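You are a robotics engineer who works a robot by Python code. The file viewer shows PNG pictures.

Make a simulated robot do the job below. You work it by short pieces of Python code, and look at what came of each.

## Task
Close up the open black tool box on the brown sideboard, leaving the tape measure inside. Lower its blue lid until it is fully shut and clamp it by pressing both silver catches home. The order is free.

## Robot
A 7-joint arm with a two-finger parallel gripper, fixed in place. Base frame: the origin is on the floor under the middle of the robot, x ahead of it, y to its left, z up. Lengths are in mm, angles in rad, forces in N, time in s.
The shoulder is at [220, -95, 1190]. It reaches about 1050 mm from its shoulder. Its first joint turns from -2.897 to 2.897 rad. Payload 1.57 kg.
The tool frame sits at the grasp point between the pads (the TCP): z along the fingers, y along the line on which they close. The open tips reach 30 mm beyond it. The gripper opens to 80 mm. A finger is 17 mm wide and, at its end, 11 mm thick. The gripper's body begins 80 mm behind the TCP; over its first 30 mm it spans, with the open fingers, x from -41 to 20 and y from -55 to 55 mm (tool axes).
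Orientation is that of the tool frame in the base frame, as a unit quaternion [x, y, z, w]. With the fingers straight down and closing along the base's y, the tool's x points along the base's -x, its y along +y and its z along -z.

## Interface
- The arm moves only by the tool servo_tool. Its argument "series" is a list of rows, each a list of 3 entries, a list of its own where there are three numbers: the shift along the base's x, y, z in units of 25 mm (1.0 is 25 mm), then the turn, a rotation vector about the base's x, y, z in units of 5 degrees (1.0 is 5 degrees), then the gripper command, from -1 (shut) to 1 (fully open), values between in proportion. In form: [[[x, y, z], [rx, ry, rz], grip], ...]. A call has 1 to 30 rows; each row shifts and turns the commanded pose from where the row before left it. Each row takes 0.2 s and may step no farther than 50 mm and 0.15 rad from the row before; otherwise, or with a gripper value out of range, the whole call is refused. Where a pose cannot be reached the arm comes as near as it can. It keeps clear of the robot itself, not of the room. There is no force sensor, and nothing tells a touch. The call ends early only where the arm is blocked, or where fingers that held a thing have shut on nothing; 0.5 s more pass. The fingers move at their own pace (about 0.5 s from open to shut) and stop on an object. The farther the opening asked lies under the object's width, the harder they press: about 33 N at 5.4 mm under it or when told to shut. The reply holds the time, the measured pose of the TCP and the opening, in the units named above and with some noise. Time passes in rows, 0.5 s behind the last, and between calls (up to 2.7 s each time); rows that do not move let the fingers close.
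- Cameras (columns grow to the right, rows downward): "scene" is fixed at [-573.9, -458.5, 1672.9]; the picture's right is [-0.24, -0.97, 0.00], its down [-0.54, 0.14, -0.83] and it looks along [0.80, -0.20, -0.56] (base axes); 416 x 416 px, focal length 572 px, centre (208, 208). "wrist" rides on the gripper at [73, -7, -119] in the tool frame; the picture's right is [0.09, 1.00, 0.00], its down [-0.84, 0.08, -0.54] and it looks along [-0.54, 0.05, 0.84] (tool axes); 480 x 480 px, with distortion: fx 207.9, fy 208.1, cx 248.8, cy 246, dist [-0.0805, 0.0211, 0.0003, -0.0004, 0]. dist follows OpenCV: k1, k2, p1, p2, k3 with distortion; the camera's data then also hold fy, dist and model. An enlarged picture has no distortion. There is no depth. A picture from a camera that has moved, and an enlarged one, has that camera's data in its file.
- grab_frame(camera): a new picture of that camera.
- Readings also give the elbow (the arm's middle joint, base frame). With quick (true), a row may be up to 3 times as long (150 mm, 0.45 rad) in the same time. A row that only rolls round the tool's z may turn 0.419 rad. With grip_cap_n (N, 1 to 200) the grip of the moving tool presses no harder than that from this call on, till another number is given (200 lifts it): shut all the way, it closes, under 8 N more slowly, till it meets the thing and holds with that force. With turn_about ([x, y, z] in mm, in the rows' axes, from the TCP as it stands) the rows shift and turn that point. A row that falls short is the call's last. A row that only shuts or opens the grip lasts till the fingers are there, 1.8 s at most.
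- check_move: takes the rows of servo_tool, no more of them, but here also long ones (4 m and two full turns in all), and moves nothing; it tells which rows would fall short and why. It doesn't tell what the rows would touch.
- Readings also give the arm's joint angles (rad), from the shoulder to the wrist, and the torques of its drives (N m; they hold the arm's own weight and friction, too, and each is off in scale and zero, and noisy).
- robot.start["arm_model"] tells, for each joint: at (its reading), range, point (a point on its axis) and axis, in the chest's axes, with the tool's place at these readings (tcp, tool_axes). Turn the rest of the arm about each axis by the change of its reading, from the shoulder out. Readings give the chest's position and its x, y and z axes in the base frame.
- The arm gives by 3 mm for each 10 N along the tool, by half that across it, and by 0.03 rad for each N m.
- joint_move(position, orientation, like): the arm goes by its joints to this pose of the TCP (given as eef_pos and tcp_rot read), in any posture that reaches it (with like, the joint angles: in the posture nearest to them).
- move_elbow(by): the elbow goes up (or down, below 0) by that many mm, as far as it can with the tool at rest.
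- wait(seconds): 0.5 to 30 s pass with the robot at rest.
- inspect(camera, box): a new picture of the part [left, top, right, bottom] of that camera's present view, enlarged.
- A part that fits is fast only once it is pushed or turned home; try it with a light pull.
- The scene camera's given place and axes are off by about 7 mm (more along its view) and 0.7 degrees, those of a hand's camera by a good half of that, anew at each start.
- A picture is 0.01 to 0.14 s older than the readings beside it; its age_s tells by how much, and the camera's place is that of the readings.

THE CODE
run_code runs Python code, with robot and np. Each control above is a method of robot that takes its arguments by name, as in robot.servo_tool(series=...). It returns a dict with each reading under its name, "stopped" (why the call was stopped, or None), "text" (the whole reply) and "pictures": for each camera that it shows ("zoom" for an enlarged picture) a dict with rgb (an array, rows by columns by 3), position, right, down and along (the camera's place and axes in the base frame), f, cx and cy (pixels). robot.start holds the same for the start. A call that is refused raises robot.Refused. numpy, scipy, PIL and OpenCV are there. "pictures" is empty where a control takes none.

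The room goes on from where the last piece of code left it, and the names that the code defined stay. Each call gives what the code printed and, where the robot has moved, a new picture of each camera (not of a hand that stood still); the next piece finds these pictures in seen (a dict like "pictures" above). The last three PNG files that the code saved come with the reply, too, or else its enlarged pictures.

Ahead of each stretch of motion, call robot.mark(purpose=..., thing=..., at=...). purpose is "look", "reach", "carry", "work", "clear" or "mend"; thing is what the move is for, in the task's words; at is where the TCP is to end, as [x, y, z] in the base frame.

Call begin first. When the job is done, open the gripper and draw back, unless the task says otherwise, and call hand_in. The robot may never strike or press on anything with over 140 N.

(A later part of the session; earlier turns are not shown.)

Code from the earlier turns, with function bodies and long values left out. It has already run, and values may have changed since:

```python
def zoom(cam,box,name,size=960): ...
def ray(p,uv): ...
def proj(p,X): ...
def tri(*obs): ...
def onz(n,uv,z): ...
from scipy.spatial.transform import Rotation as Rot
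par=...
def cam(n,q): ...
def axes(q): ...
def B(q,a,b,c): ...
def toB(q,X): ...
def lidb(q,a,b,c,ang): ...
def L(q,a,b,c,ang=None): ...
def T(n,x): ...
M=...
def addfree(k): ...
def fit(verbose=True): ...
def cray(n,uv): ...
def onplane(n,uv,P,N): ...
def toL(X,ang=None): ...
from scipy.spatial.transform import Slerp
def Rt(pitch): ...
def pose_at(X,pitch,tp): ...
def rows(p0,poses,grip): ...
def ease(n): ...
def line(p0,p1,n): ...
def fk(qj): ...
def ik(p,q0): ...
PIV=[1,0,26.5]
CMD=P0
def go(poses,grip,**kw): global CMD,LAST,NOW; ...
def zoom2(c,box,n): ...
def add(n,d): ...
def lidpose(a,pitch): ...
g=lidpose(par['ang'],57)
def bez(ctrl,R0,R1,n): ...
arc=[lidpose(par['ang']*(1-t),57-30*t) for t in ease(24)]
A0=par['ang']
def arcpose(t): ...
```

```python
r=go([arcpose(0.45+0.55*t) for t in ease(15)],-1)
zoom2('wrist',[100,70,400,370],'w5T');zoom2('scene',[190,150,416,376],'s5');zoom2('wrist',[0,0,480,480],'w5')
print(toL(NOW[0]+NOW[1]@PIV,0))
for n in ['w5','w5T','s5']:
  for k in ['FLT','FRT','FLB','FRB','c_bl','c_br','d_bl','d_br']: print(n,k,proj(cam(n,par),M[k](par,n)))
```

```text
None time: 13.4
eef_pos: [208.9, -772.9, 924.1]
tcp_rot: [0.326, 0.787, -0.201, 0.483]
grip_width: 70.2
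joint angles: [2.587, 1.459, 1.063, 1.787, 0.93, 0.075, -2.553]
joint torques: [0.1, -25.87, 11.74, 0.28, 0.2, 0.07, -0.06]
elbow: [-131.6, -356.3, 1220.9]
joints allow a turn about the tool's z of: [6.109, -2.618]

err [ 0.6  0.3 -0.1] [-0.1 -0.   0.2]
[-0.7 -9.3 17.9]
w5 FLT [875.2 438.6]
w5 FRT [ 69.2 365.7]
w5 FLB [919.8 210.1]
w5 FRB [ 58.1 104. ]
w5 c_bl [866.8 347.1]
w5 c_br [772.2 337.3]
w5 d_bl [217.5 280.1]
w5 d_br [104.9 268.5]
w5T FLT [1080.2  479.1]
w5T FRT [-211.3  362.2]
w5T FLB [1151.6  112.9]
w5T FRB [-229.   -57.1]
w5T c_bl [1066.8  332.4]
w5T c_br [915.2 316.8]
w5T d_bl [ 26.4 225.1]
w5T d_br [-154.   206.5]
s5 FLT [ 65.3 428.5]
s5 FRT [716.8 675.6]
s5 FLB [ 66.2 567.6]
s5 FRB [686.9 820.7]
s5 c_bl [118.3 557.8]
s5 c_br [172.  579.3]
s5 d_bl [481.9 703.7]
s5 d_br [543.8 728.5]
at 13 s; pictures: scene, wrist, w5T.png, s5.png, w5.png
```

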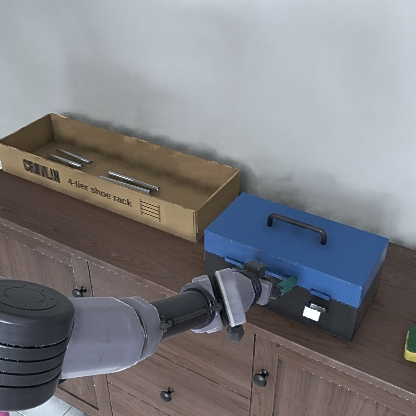

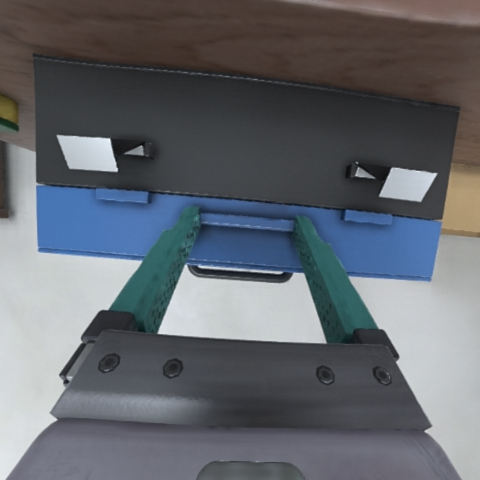

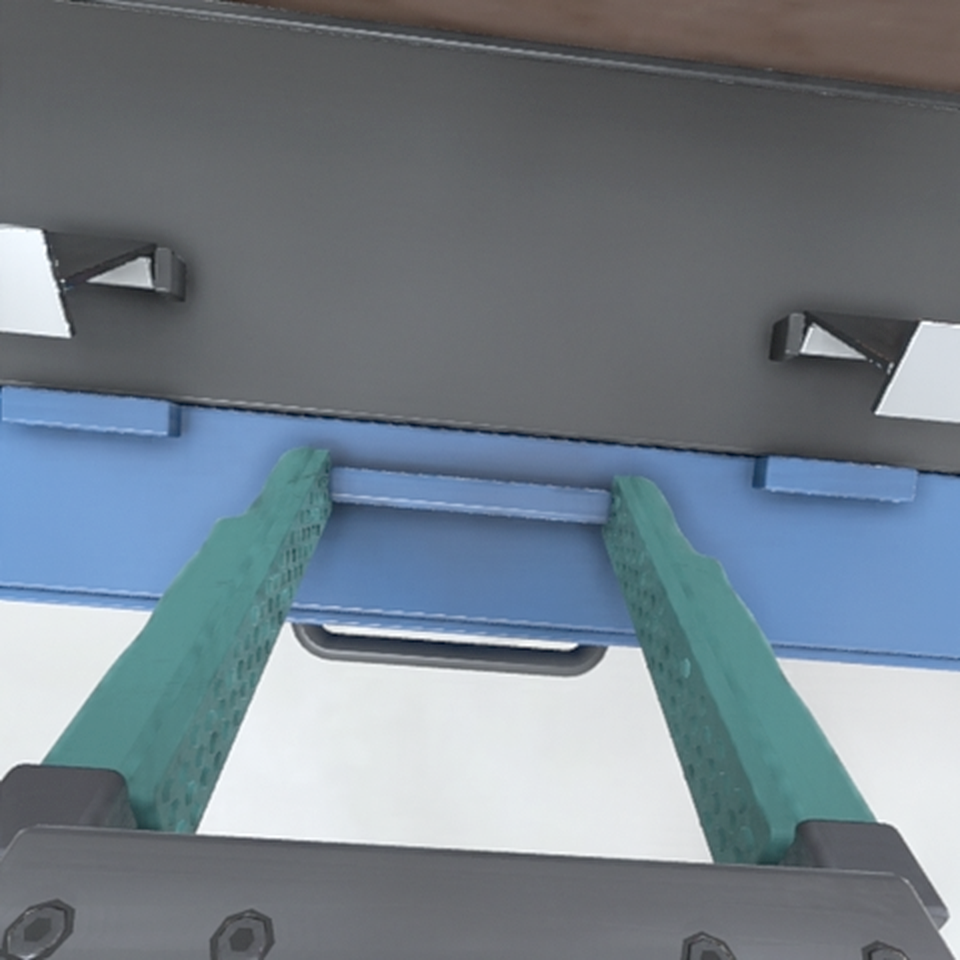

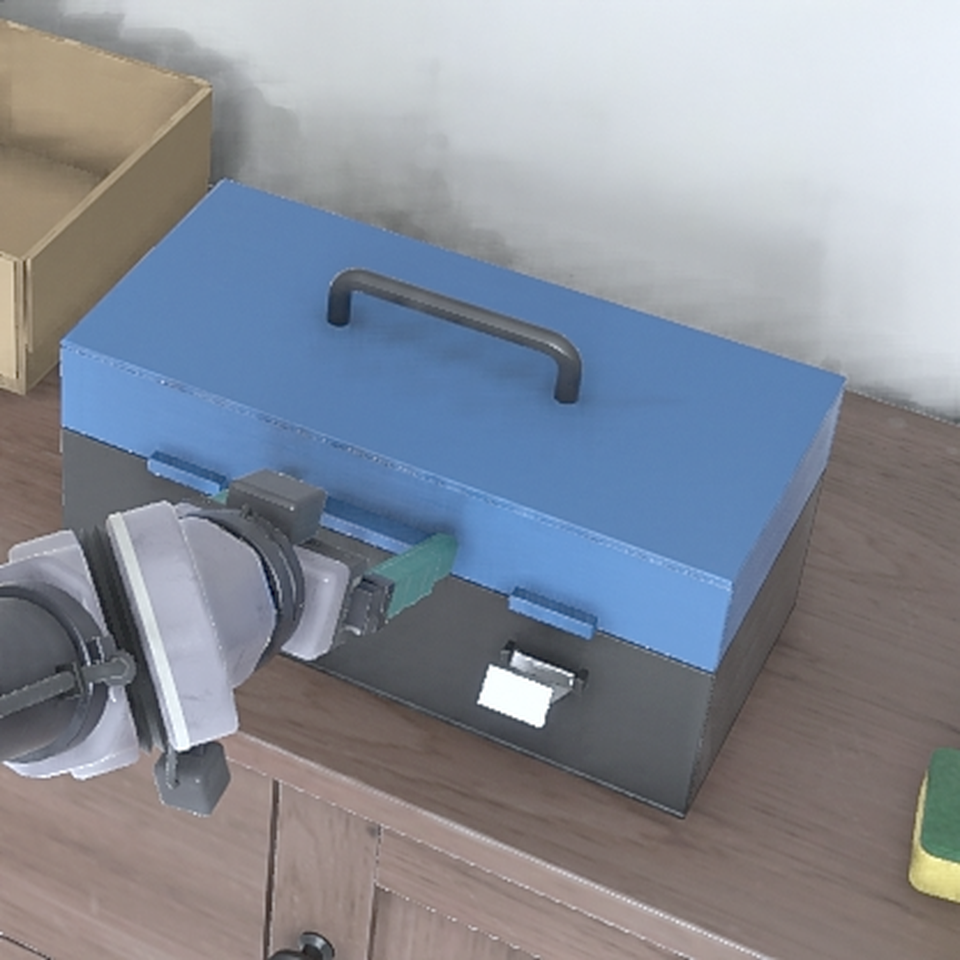

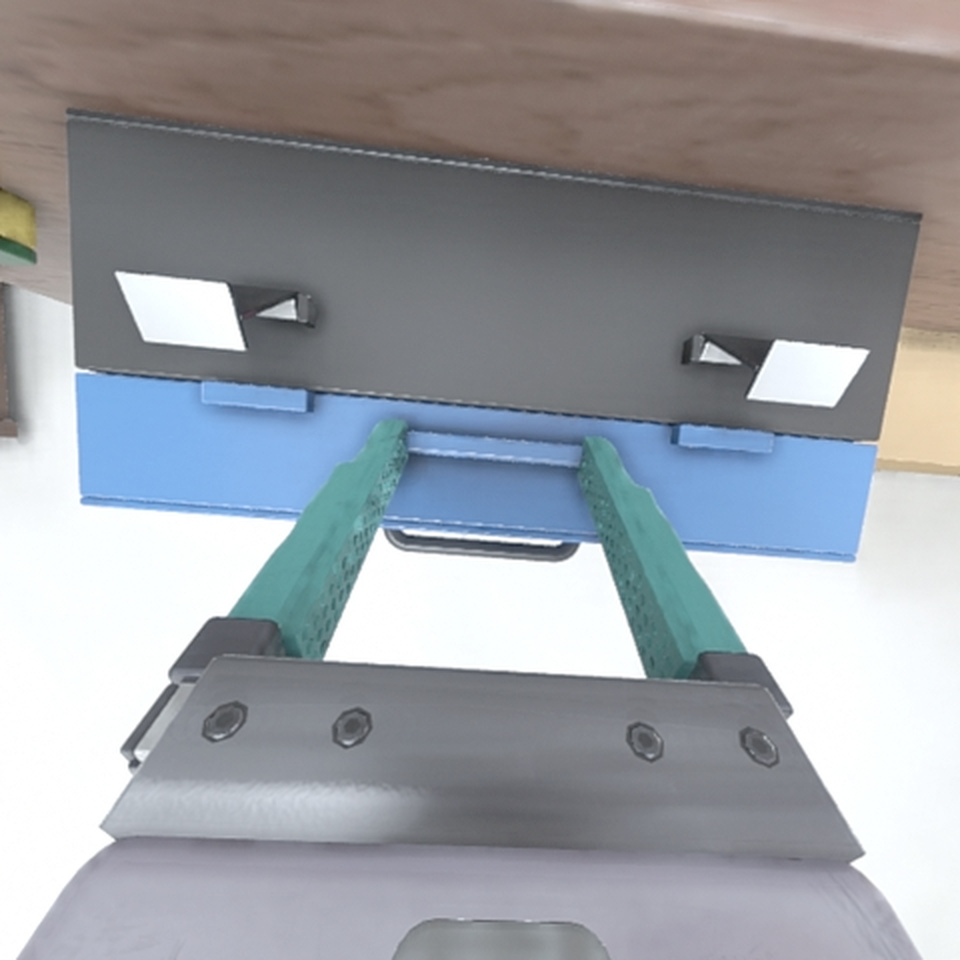

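```python
zoom2('wrist',[25,100,165,240],'w5R');zoom2('wrist',[325,120,465,260],'w5L');zoom2('scene',[295,270,375,350],'s5R')
```

```text
at 13 s; pictures: w5R.png, w5L.png, s5R.png
```

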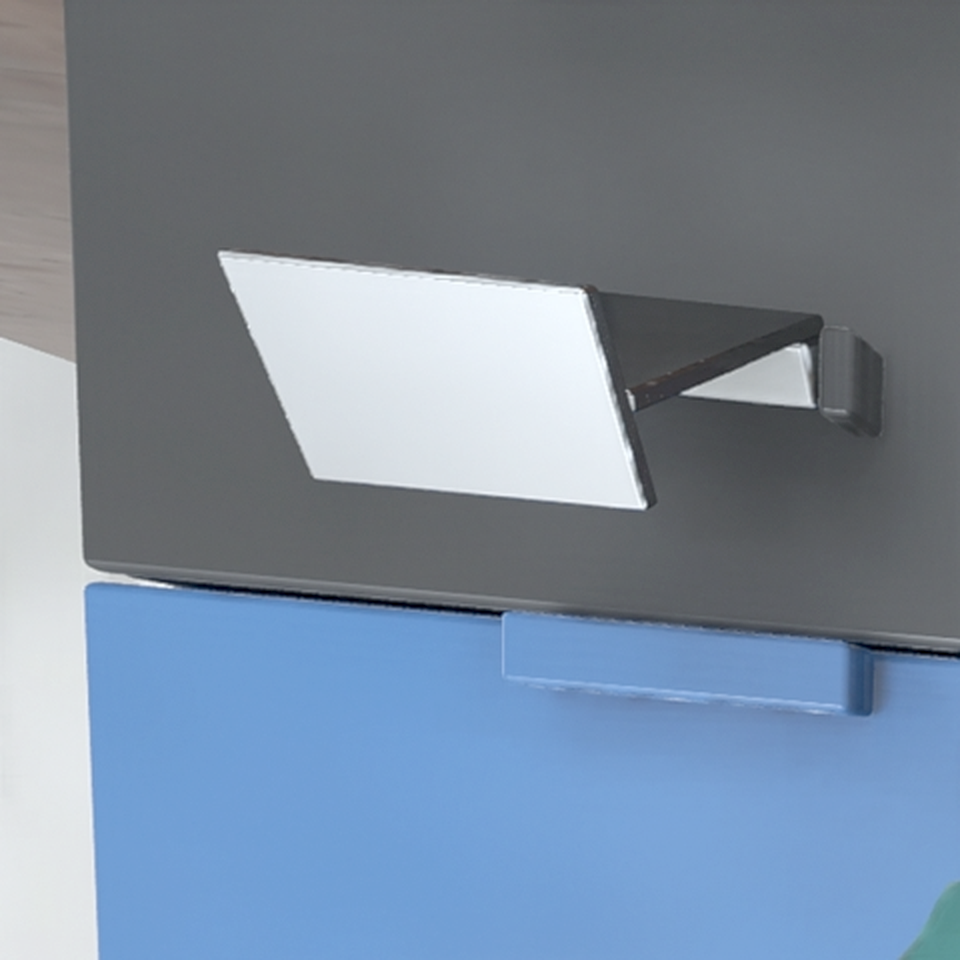

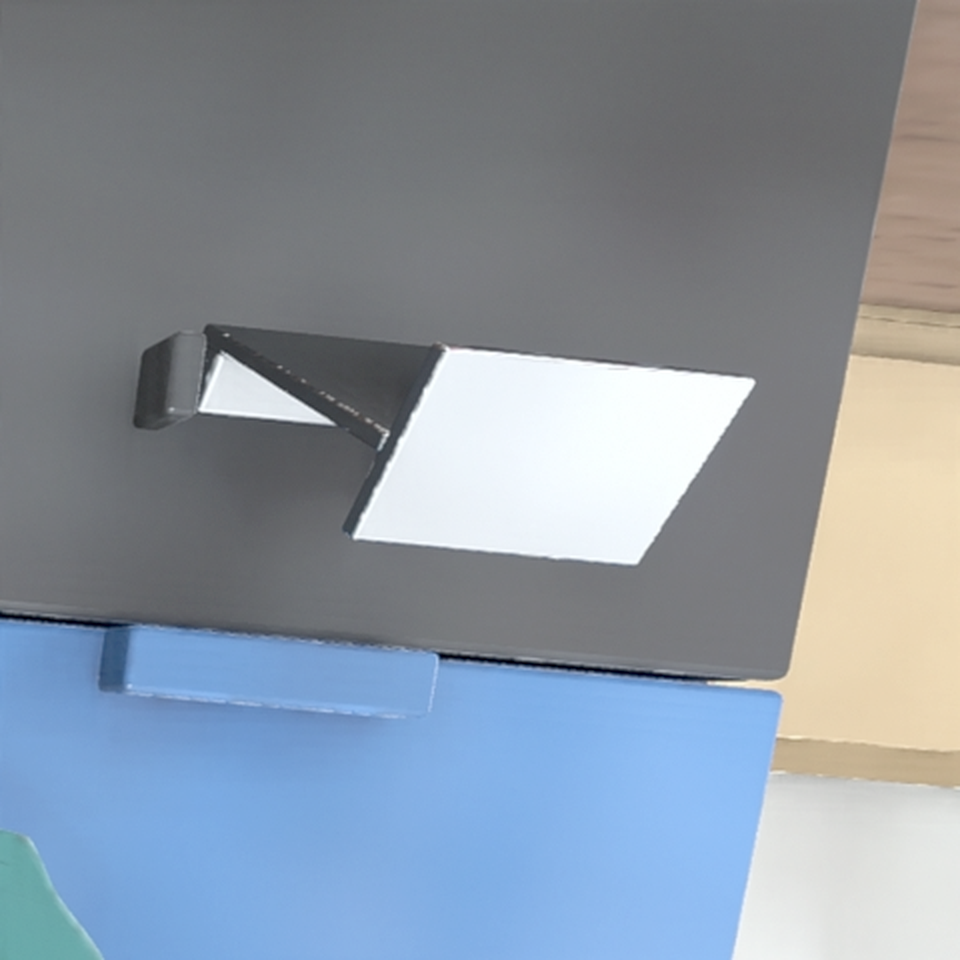

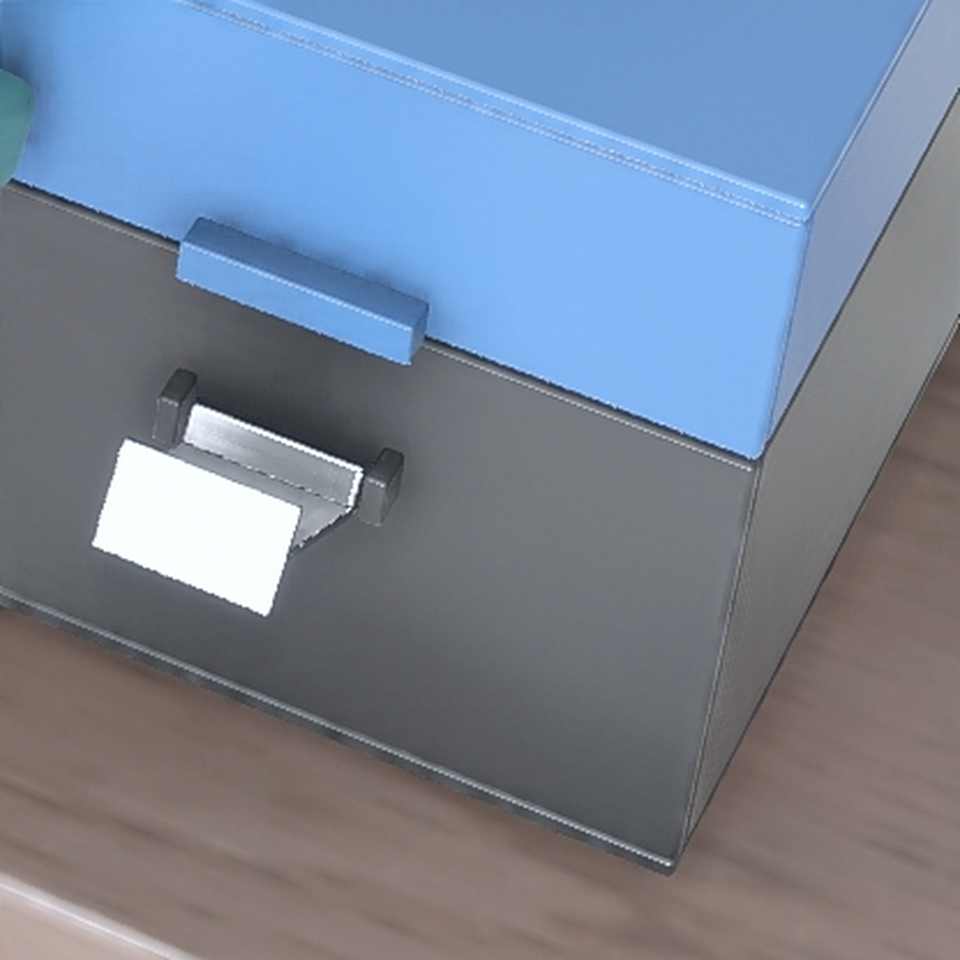

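```python
par.update(dx=0,dy=0,dyaw=0)
def q2(q):
    d=dict(q);d['x0']+=q['dx'];d['y0']+=q['dy'];d['yaw']+=q['dyaw'];return d
for k in ['FLT','FLB','FRT','FRB','c_tl','c_tr','c_bl','c_br','d_tl','d_tr','d_bl','d_br','earL','earR','earL2','earR2']:
    M[k+'_2']=lambda q,n,k=k:M[k](q2(q),n)
def add2(n,d): add(n,{k+'_2':x for k,x in d.items()})
add2('w5R',{'FRT':(84,571),'d_br':(217,250),'d_bl':(588,288),'d_tl':(647,509),'d_tr':(313,477),'earL2':(851,381)})
add2('w5L',{'FLT':(788,682),'c_br':(443,347),'c_bl':(756,378),'c_tl':(638,565),'c_tr':(353,539),'earR':(171,379)})
add2('w5',{'FRB':(67,108),'FLB':(922,213)})
add2('s5R',{'FRT':(760,465),'FRB':(675,876),'d_tl':(124,437),'d_tr':(301,507),'d_br':(268,616),'d_bl':(92,544),'earL2':(175,406),'earR2':(382,486)})
fit()
r=go(line(CMD,(CMD[0]+[0,0,-1.8],CMD[1]),2),-1)
zoom2('wrist',[25,100,165,240],'w6R');zoom2('wrist',[325,120,465,260],'w6L')
Q=q2(par);u,v,w=axes(Q)
for nm,uv in [('lip top',(588,288)),('lip under',(597,287)),('hook under',(657,503)),('lever top outer',(628,392)),('lever top inner',(636,410)),('lever bot outer',(821,316)),('lever bot inner',(823,332))]:
    print(nm,toB(Q,onplane('w5R',uv,B(Q,Q['cu']-Q['cw'],0,0),u)))
for nm,uv in [('keep front top',(848,716)),('keep back top',(872,715)),('keep front bot',(850,641))]:
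    print(nm,toB(Q,onplane('w5R',uv,B(Q,Q['cu']-19.5,0,0),u)))
```

```text
cost 60.39541371815384 x0=231.3±0.3; y0=-795.9±0.3; z0=894.7±0.4; yaw=-0.790±0.001; W=339.1±0.4; D=167.2±0.5; H=94.3±0.4; Hl=53.9±0.9; ang=1.828±0.005; hv=4.2±0.4; hz=0.553±0.444; gap=-0.054±0.488; sx=-8.4±1.9; sy=4.3±1.4; sz=2.163±0.993; sa=-0.014±0.001; sb=0.002±0.002; sc=0.005±0.001; wx=2.283±0.127; wy=-1.551±0.455; wz=6.3±0.4; wa=-0.013±0.001; wb=-0.003±0.001; wc=-0.003±0.001; tipz=28.7±0.6; tipx=8.2±0.2; s1=33.3±0.2; s2=18.2±0.2; scx=19.9±0.4; scz=-89.8±0.5; bx=19.2±0.5; by=39.7±0.2; bz=-80.9±0.5; cu=94.8±0.1; cw=14.9±0.1; ctv=-39.6±0.3; ctz=-5.9±0.2; cbv=-48.4±0.2; cbz=-22.0±0.2; eu=18.0±0.1; ev=-5.8±0.3; ez=-29.0±0.3; cardTop0=654.7±4.0; cardTop1=-845.2±2.7; cardTop2=894.8±3.2; cardBot0=499.0±2.9; cardBot1=-688.3±1.7; cardBot2=802.0±3.4; knob10=546.3±4.7; knob11=-387.9±1.8; knob12=654.9±7.2; knob20=361.3±3.4; knob21=-571.7±2.2; knob22=659.2±5.7; tw=35.0±0.2; tb=13.1±0.3; tc0=14.1±0.8; tc1=20.9±1.1; dx=0.906±0.249; dy=1.246±0.199; dyaw=0.002±0.001
FLT wL [ 0.6 -5.8]
lidH w1 [0.7 4.6]
tp+ wF [-3.4 -4.3]
tp+ s1 [4.6 1.5]
tp- sG [-6.8 -2.1]
tp- wF [ 4.1 -0.7]
tp- s1 [-2.2 -4.1]
s1+ s1 [4.9 1.7]
tabBR s1 [-1.   5.3]
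tabFR w1T [1.6 4.1]
tabKL w1T [-4.5 -0.2]
tabKR s1 [2.9 5.7]
None time: 13.9
eef_pos: [208.8, -772.8, 923.6]
tcp_rot: [0.326, 0.788, -0.2, 0.483]
grip_width: 70.2
joint angles: [2.585, 1.457, 1.063, 1.787, 0.93, 0.073, -2.552]
joint torques: [-1.64, -26.88, 9.13, 0.15, 0.05, 1.61, 0.02]
elbow: [-130.8, -355.2, 1217.9]
joints allow a turn about the tool's z of: [6.109, -2.618]

err [0.5 0.4 1.2] [-0.  -0.   0.3]
lip top [ 79.9 -48.2 -22.1]
lip under [ 79.9 -47.  -22.7]
hook under [ 79.9 -38.1  -6.9]
lever top outer [ 79.9 -42.6 -15.5]
lever top inner [ 79.9 -41.4 -14.3]
lever bot outer [ 79.9  -7.  -35.6]
lever bot inner [ 79.9  -6.5 -34. ]
keep front top [75.3 -7.6  9.8]
keep back top [75.3 -1.   9.1]
keep front bot [75.3 -7.6  1. ]
at 14 s; pictures: scene, wrist, w6R.png, w6L.png
```

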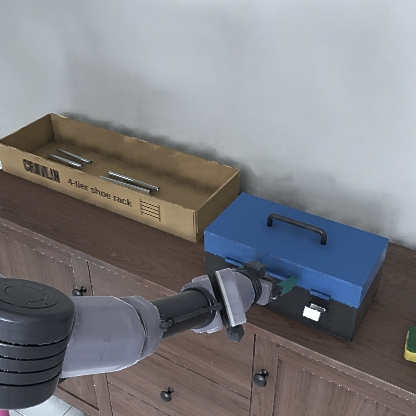

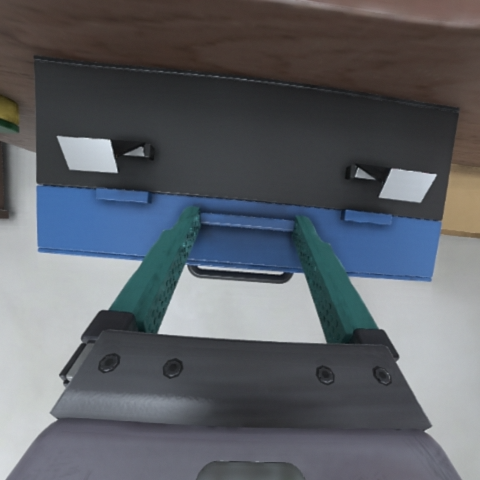

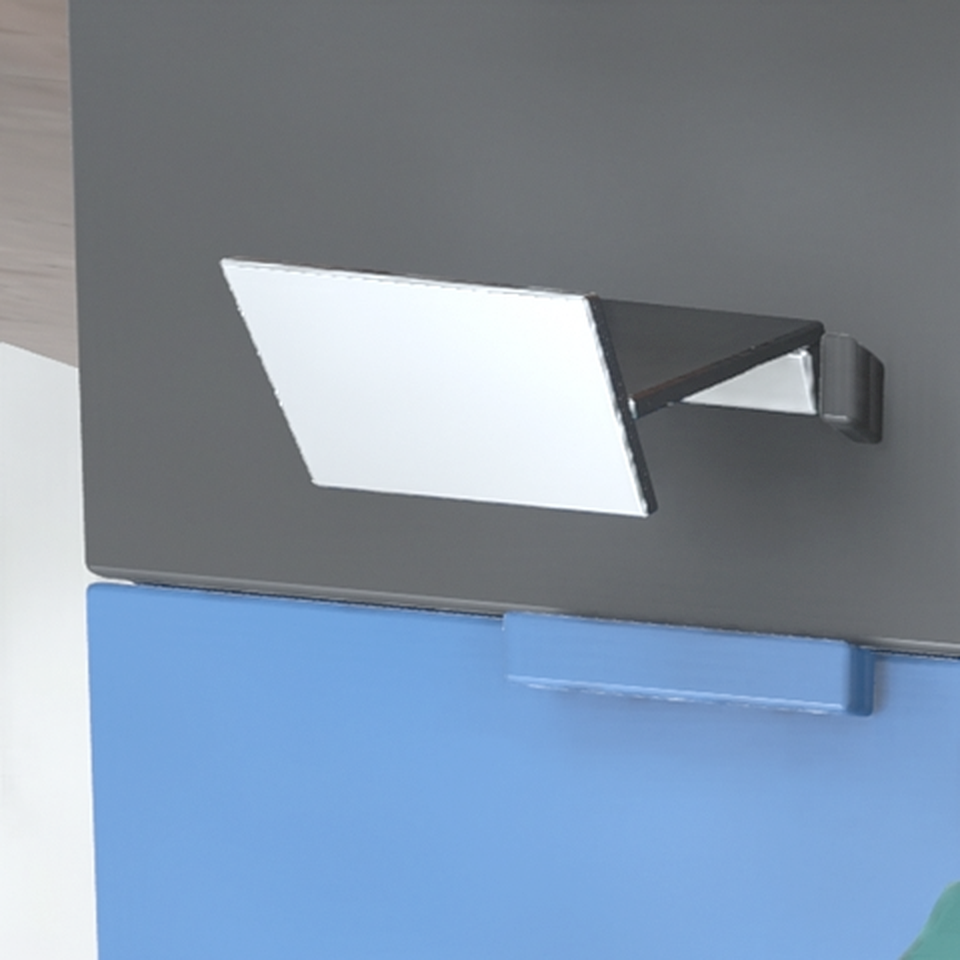

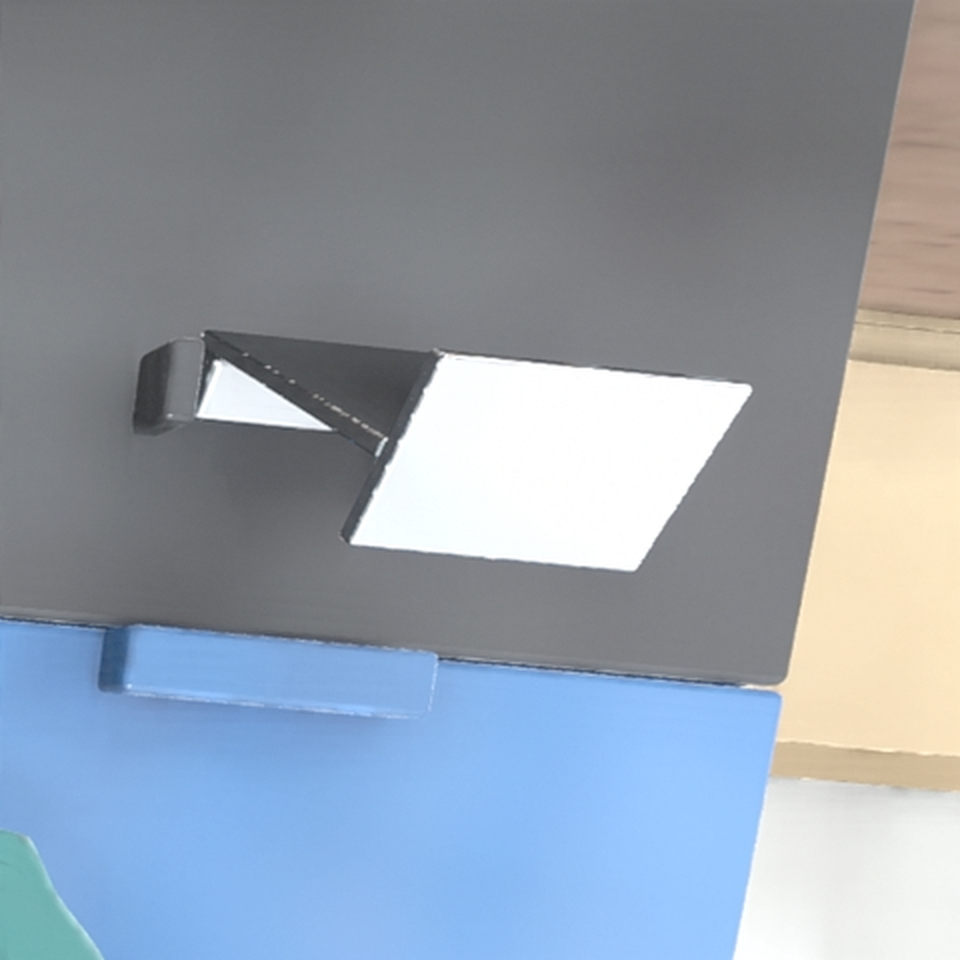

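```python
ET=[-8.2,0,29.5];PC=30
def cp(a,b,c,pitch=PC): return pose_at(B(Q,a,b,c),pitch,ET)
def Epath(th):
    t=np.radians(th);P=np.array([-5.8,-29.]);er=np.array([-np.sin(t),np.cos(t)]);en=np.array([-np.cos(t),-np.sin(t)])
    d=np.array([np.cos(np.radians(PC)),-np.sin(np.radians(PC))])
    if th>15: return P+38.9*er+14.8*en+12*d
    return P+(30.4+1.2*(15-th)/15)*er+6.3*en
for th in [70,60,45,30,15,0,-3]: print(th,Epath(th))
E0=toB(Q,CMD[0]+CMD[1]@ET);print(E0)
path=[cp(0,-40,15),cp(10,-45,-37),cp(95,*Epath(70))]+[cp(95,*Epath(t)) for t in (45,20,-3)]+[cp(95,-45,-10),cp(0,-45,-37),cp(-95,*Epath(70))]+[cp(-95,*Epath(t)) for t in (45,20,-3)]+[cp(-95,-50,10),cp(-95,-90,120,45)]
print(robot.check_move(series=rows(CMD,path,-1))['text'])
qj=np.array(LAST['joint angles'])
for p in path:
    qj=ik(p,qj);print([round(float(a),2) for a in qj],fk(qj)[2][3],toB(Q,p[0]+p[1]@[88,0,-119]))
```

```text
70 [-37.  -35.6]
60 [-36.5 -28.4]
45 [-33.4 -18. ]
30 [-27.7  -8.7]
15 [-19.8  -1.3]
0 [-12.1   2.6]
-3 [-10.4   3.1]
[ 1.9 -2.  21.7]
every row is in reach
[2.62, 1.4, 1.01, 1.84, 0.93, 0.09, -2.54] [-137.4 -339.4 1242. ] [  -0.4 -216.7    5.9]
[2.61, 1.49, 0.96, 1.76, 0.88, 0.13, -2.59] [-137.  -345.1 1201.6] [   9.6 -221.7  -46.1]
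[2.45, 1.4, 0.77, 1.48, 0.73, 0.45, -2.44] [ -94.7 -393.9 1234.1] [  94.6 -213.7  -44.7]
[2.45, 1.37, 0.78, 1.49, 0.74, 0.45, -2.42] [ -92.1 -394.1 1249. ] [  94.6 -210.1  -27. ]
[2.43, 1.34, 0.78, 1.49, 0.75, 0.44, -2.39] [ -85.2 -398.9 1260. ] [  94.6 -199.3  -12.6]
[2.4, 1.33, 0.78, 1.48, 0.76, 0.44, -2.37] [ -77.6 -405.5 1264. ] [  94.6 -187.1   -5.9]
[2.47, 1.35, 0.78, 1.52, 0.74, 0.45, -2.42] [ -97.9 -385.9 1257.8] [  94.6 -221.7  -19.1]
[2.64, 1.52, 1.0, 1.79, 0.75, 0.07, -2.47] [-142.9 -336.7 1189.3] [  -0.4 -221.7  -46.1]
[2.73, 1.71, 1.13, 2.03, 0.68, -0.29, -2.36] [-156.5 -301.4 1114.6] [ -95.4 -213.7  -44.7]
[2.72, 1.67, 1.15, 2.04, 0.71, -0.3, -2.34] [-156.9 -305.5 1129.1] [ -95.4 -210.1  -27. ]
[2.7, 1.65, 1.17, 2.04, 0.73, -0.32, -2.32] [-152.9 -315.3 1139.8] [ -95.4 -199.3  -12.6]
[2.67, 1.64, 1.19, 2.03, 0.74, -0.33, -2.31] [-147.1 -325.7 1143.6] [ -95.4 -187.1   -5.9]
[2.76, 1.61, 1.17, 2.1, 0.74, -0.29, -2.33] [-167.1 -293.  1158.8] [ -95.4 -226.7    0.9]
[2.79, 1.24, 1.34, 2.19, 1.64, -0.5, -2.74] [-153.6 -276.4 1322.2] [ -95.4 -263.   157. ]
at 14 s; pictures: scene, wrist
```

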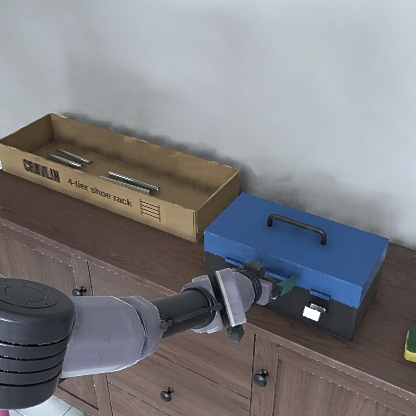

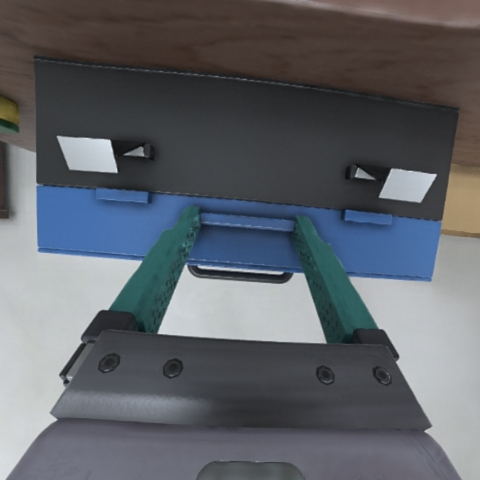

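```python
p1=cp(4,-36,18,28)
robot.mark(purpose='clear',thing='blue lid',at=[float(x) for x in p1[0]])
r=go([CMD]+line(CMD,p1,3),1)
CU=Q['cu']
p2=cp(CU,*Epath(70))
robot.mark(purpose='reach',thing='right silver catch',at=[float(x) for x in p2[0]])
r=go(bez([p1[0],cp(14,-68,-22)[0],cp(82,-70,-42)[0],p2[0]],p1[1],p2[1],9),-1,grip_cap_n=200)
zoom2('wrist',[150,130,350,330],'w7');zoom2('scene',[280,270,370,360],'s7')
print(toB(Q,NOW[0]+NOW[1]@ET))
for k in ['d_bl_2','d_br_2','d_tl_2','d_tr_2']: print(k,proj(cam('w7',par),M[k](par,'w7')))
```

```text
None time: 16.2
eef_pos: [183.9, -750.5, 919.4]
tcp_rot: [0.329, 0.792, -0.198, 0.474]
grip_width: 80.0
joint angles: [2.634, 1.426, 1.028, 1.829, 0.904, 0.101, -2.546]
joint torques: [-0.64, -25.87, 10.22, -0.55, 0.06, 0.82, -0.07]
elbow: [-141.8, -337.8, 1233.5]
joints allow a turn about the tool's z of: [6.109, -2.443]

err [1.  0.2 0.1] [0.  0.2 0.1]
None time: 18.4
eef_pos: [119.1, -813.4, 868.5]
tcp_rot: [0.333, 0.799, -0.194, 0.462]
grip_width: 0.0
joint angles: [2.449, 1.389, 0.764, 1.489, 0.777, 0.449, -2.473]
joint torques: [-0.83, -29.69, 7.91, -3.83, 0.26, 0.89, 0.02]
elbow: [-95.1, -391.7, 1241.5]
joints allow a turn about the tool's z of: [5.934, -1.92]

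err [1.1 0.8 1.8] [-0.2  0.  -0. ]
[ 93.5 -36.8 -33.8]
d_bl_2 [553.  569.1]
d_br_2 [367. 554.]
d_tl_2 [538.4 658.6]
d_tr_2 [363.5 645.1]
at 18 s; pictures: scene, wrist, w7.png, s7.png
```

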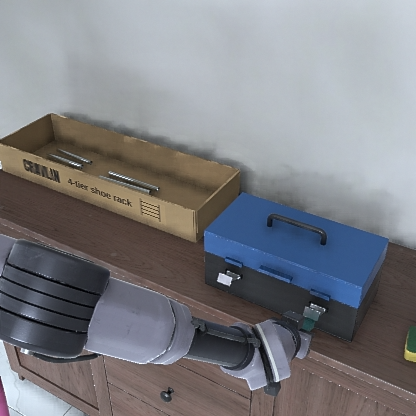

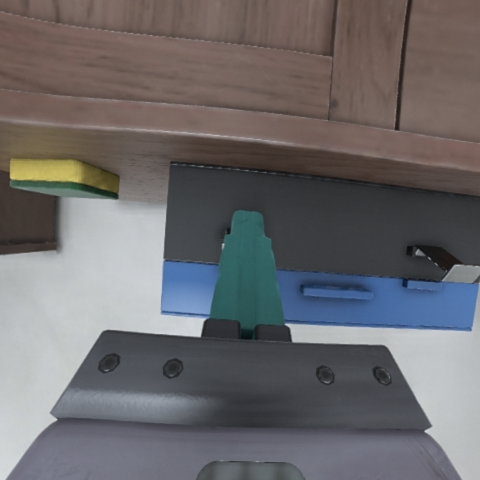

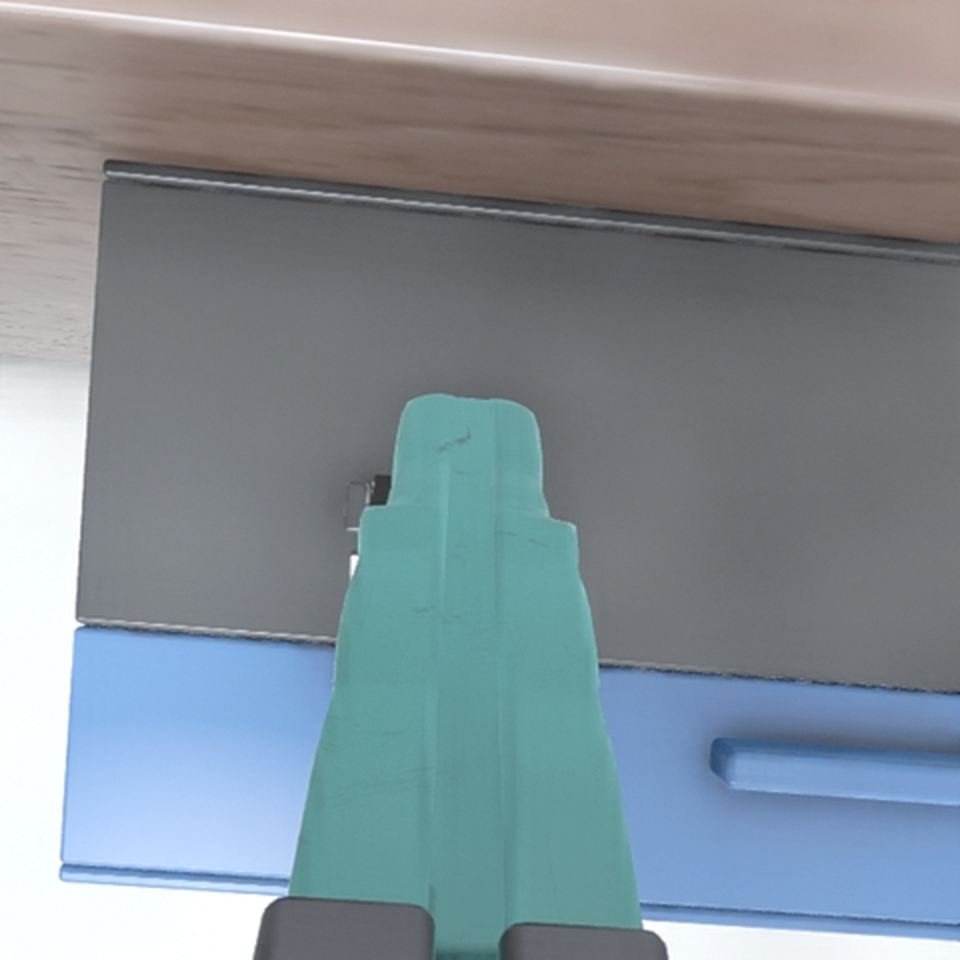

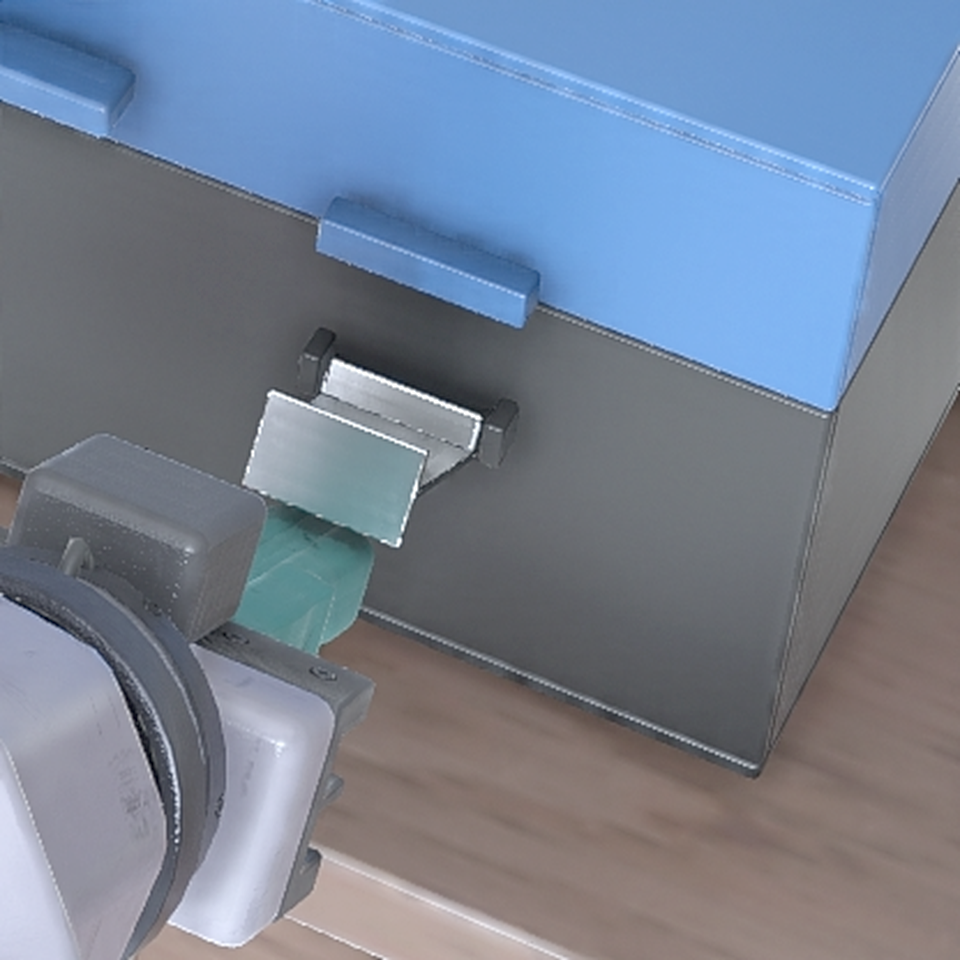

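```python
def cpose(a,th): e=Epath(th);return cp(a+0.8,e[0],e[1]-0.8)
arc=[cpose(CU,70-72*t) for t in ease(12)]
robot.mark(purpose='work',thing='right silver catch',at=[float(x) for x in arc[-1][0]])
r=go(arc,-1)
zoom2('wrist',[150,130,350,330],'w8');zoom2('scene',[280,270,370,360],'s8')
print(toB(Q,NOW[0]+NOW[1]@ET))
```

```text
None time: 21.0
eef_pos: [135.4, -830.5, 905.8]
tcp_rot: [0.333, 0.799, -0.194, 0.461]
grip_width: 0.0
joint angles: [2.407, 1.325, 0.768, 1.492, 0.791, 0.445, -2.407]
joint torques: [-1.71, -31.19, 8.75, -5.65, 0.68, 1.07, 0.05]
elbow: [-80.8, -404.1, 1267.5]
joints allow a turn about the tool's z of: [5.76, -2.094]

err [-0.4  2.7  1.3] [-0.1  0.1 -0.1]
[ 94.  -13.2   3.5]
at 21 s; pictures: scene, wrist, w8.png, s8.png
```

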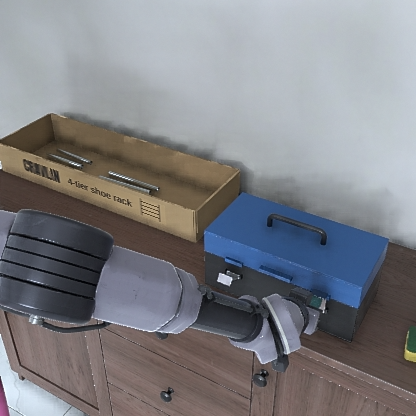

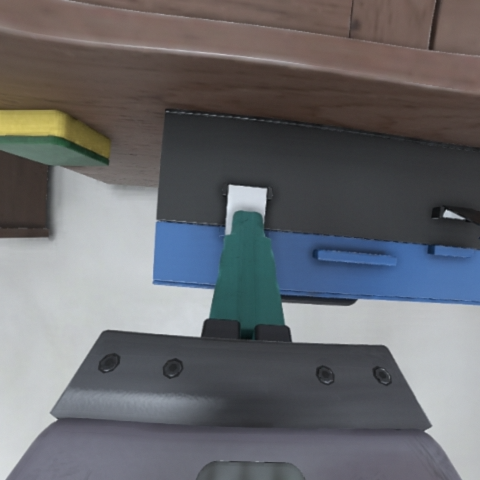

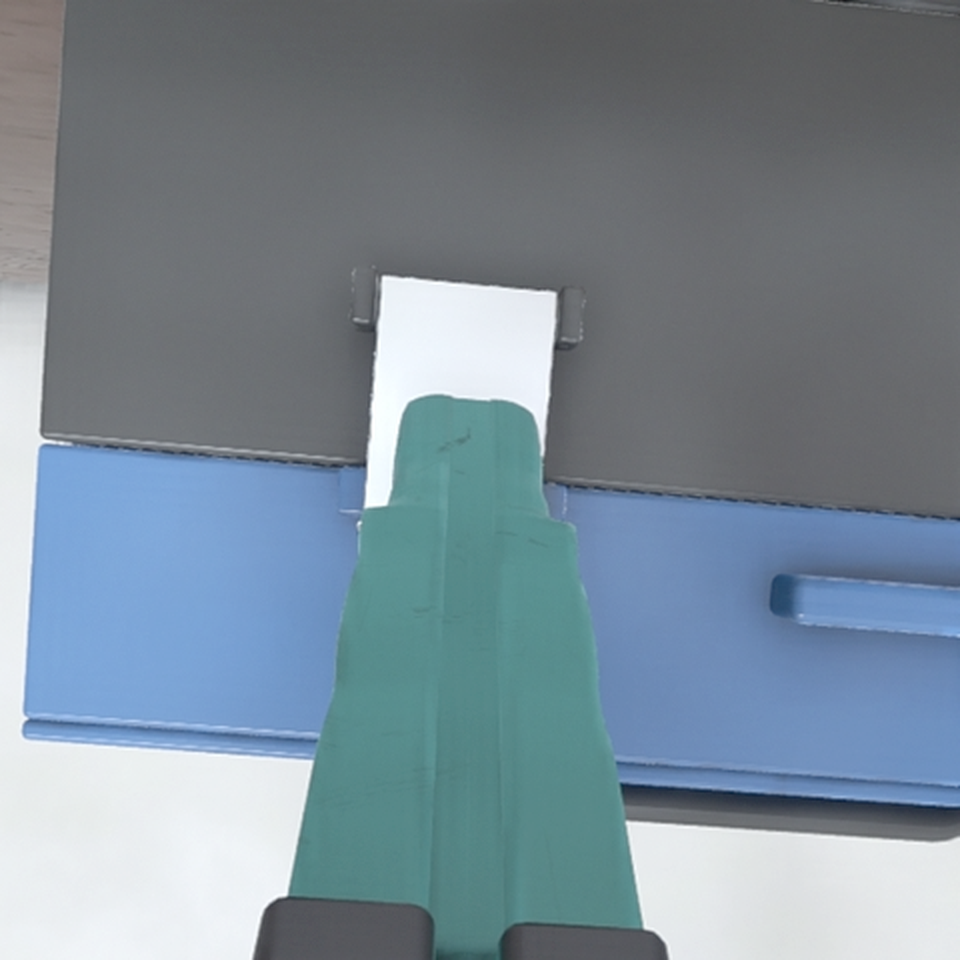

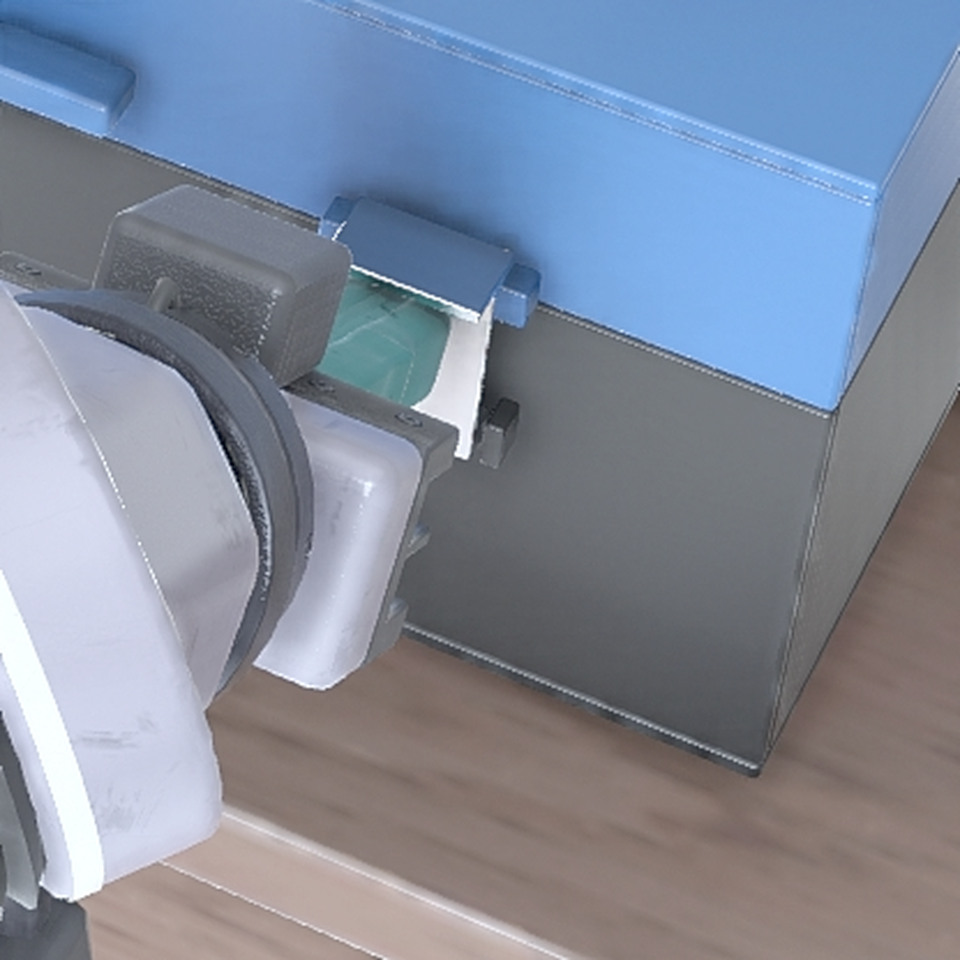

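```python
def catchpts(a,th):
    P=np.array([-5.8,-29.]);out=[]
    for (b,c) in [(Q['ctv'],Q['ctz']),(Q['cbv'],Q['cbz'])]:
        d=np.array([b,c])-P;t=np.radians(TH0-th)
        e=P+np.array([d[0]*np.cos(t)+d[1]*np.sin(t),-d[0]*np.sin(t)+d[1]*np.cos(t)])
        out+=[B(Q,a+s*Q['cw'],*e) for s in (-1,1)]
    return np.array(out)
TH0=np.degrees(np.arctan2(Q['ctz']-Q['cbz'],Q['ctv']-Q['cbv']));print(TH0)
zoom2('scene',[302,282,342,322],'s8z')
print('open',proj(cam('s7',par),catchpts(CU,TH0)).ravel())
for th in [-3,0,3,6,9]: print(th,proj(cam('s8',par),catchpts(CU,th)).ravel(),proj(cam('s8z',par),catchpts(CU,th)).ravel())
```

```text
61.333670909410195
open [270.5 389.  427.4 450.4 242.9 483.5 399.  545.8]
-3 [365.8 185.7 521.2 243.8 327.5 241.6 484.4 301. ] [295.1 129.9 644.8 260.5 208.9 255.6 561.9 389.3]
0 [361.5 191.5 517.1 249.7 322.5 251.5 479.5 311.1] [285.4 143.  635.5 273.9 197.6 278.  550.9 412.1]
3 [357.1 197.8 512.9 256.2 317.5 261.8 474.6 321.6] [275.4 157.1 625.9 288.5 186.4 301.2 539.8 435.7]
6 [352.6 204.6 508.5 263.1 312.5 272.4 469.7 332.4] [265.3 172.5 616.2 304.1 175.2 325.1 528.8 460. ]
9 [348.  211.9 504.1 270.6 307.6 283.4 464.8 343.5] [255.  188.8 606.2 320.9 164.1 349.6 517.9 484.9]
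at 21 s; pictures: s8z.png
```

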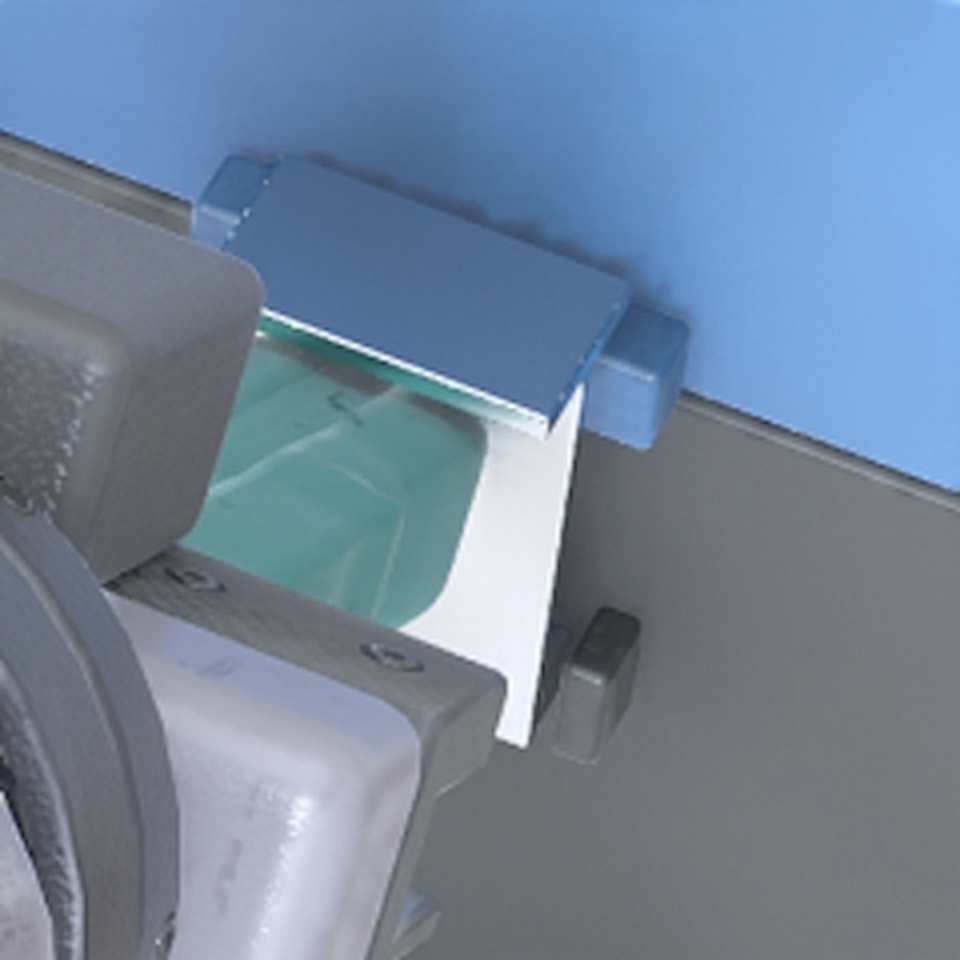

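```python
p3=cpose(-CU,70)
robot.mark(purpose='reach',thing='left silver catch',at=[float(x) for x in p3[0]])
path=bez([CMD[0],cp(CU-5,-60,-12)[0],cp(-55,-58,-48)[0],p3[0]],CMD[1],p3[1],12)
print(robot.check_move(series=rows(CMD,path+[cpose(-CU,70-72*t) for t in ease(12)],-1))['text'])
r=go(path,-1)
zoom2('wrist',[150,130,350,330],'w9');zoom2('scene',[302,282,342,322],'s9z');zoom2('wrist',[0,170,130,300],'w9R')
print(toB(Q,NOW[0]+NOW[1]@ET))
for k in ['c_bl_2','c_br_2','FLT_2','FLB_2']: print(k,proj(cam('w9',par),M[k](par,'w9')))
```

```text
every row is in reach
None time: 23.7
eef_pos: [252.7, -680.0, 868.4]
tcp_rot: [0.333, 0.799, -0.194, 0.461]
grip_width: 0.0
joint angles: [2.742, 1.731, 1.155, 2.033, 0.75, -0.323, -2.436]
joint torques: [-0.63, -22.25, 10.21, 4.37, -0.12, 0.75, 0.03]
elbow: [-157.6, -296.8, 1100.9]
joints allow a turn about the tool's z of: [0.873, -5.411]

err [0.8 1.  2.5] [-0.1  0.1 -0.1]
[-95.3 -37.1 -33.9]
c_bl_2 [549.7 568.8]
c_br_2 [362.3 553.6]
FLT_2 [791.3 676.6]
FLB_2 [838.4 229.5]
at 24 s; pictures: scene, wrist, w9.png, s9z.png, w9R.png
```

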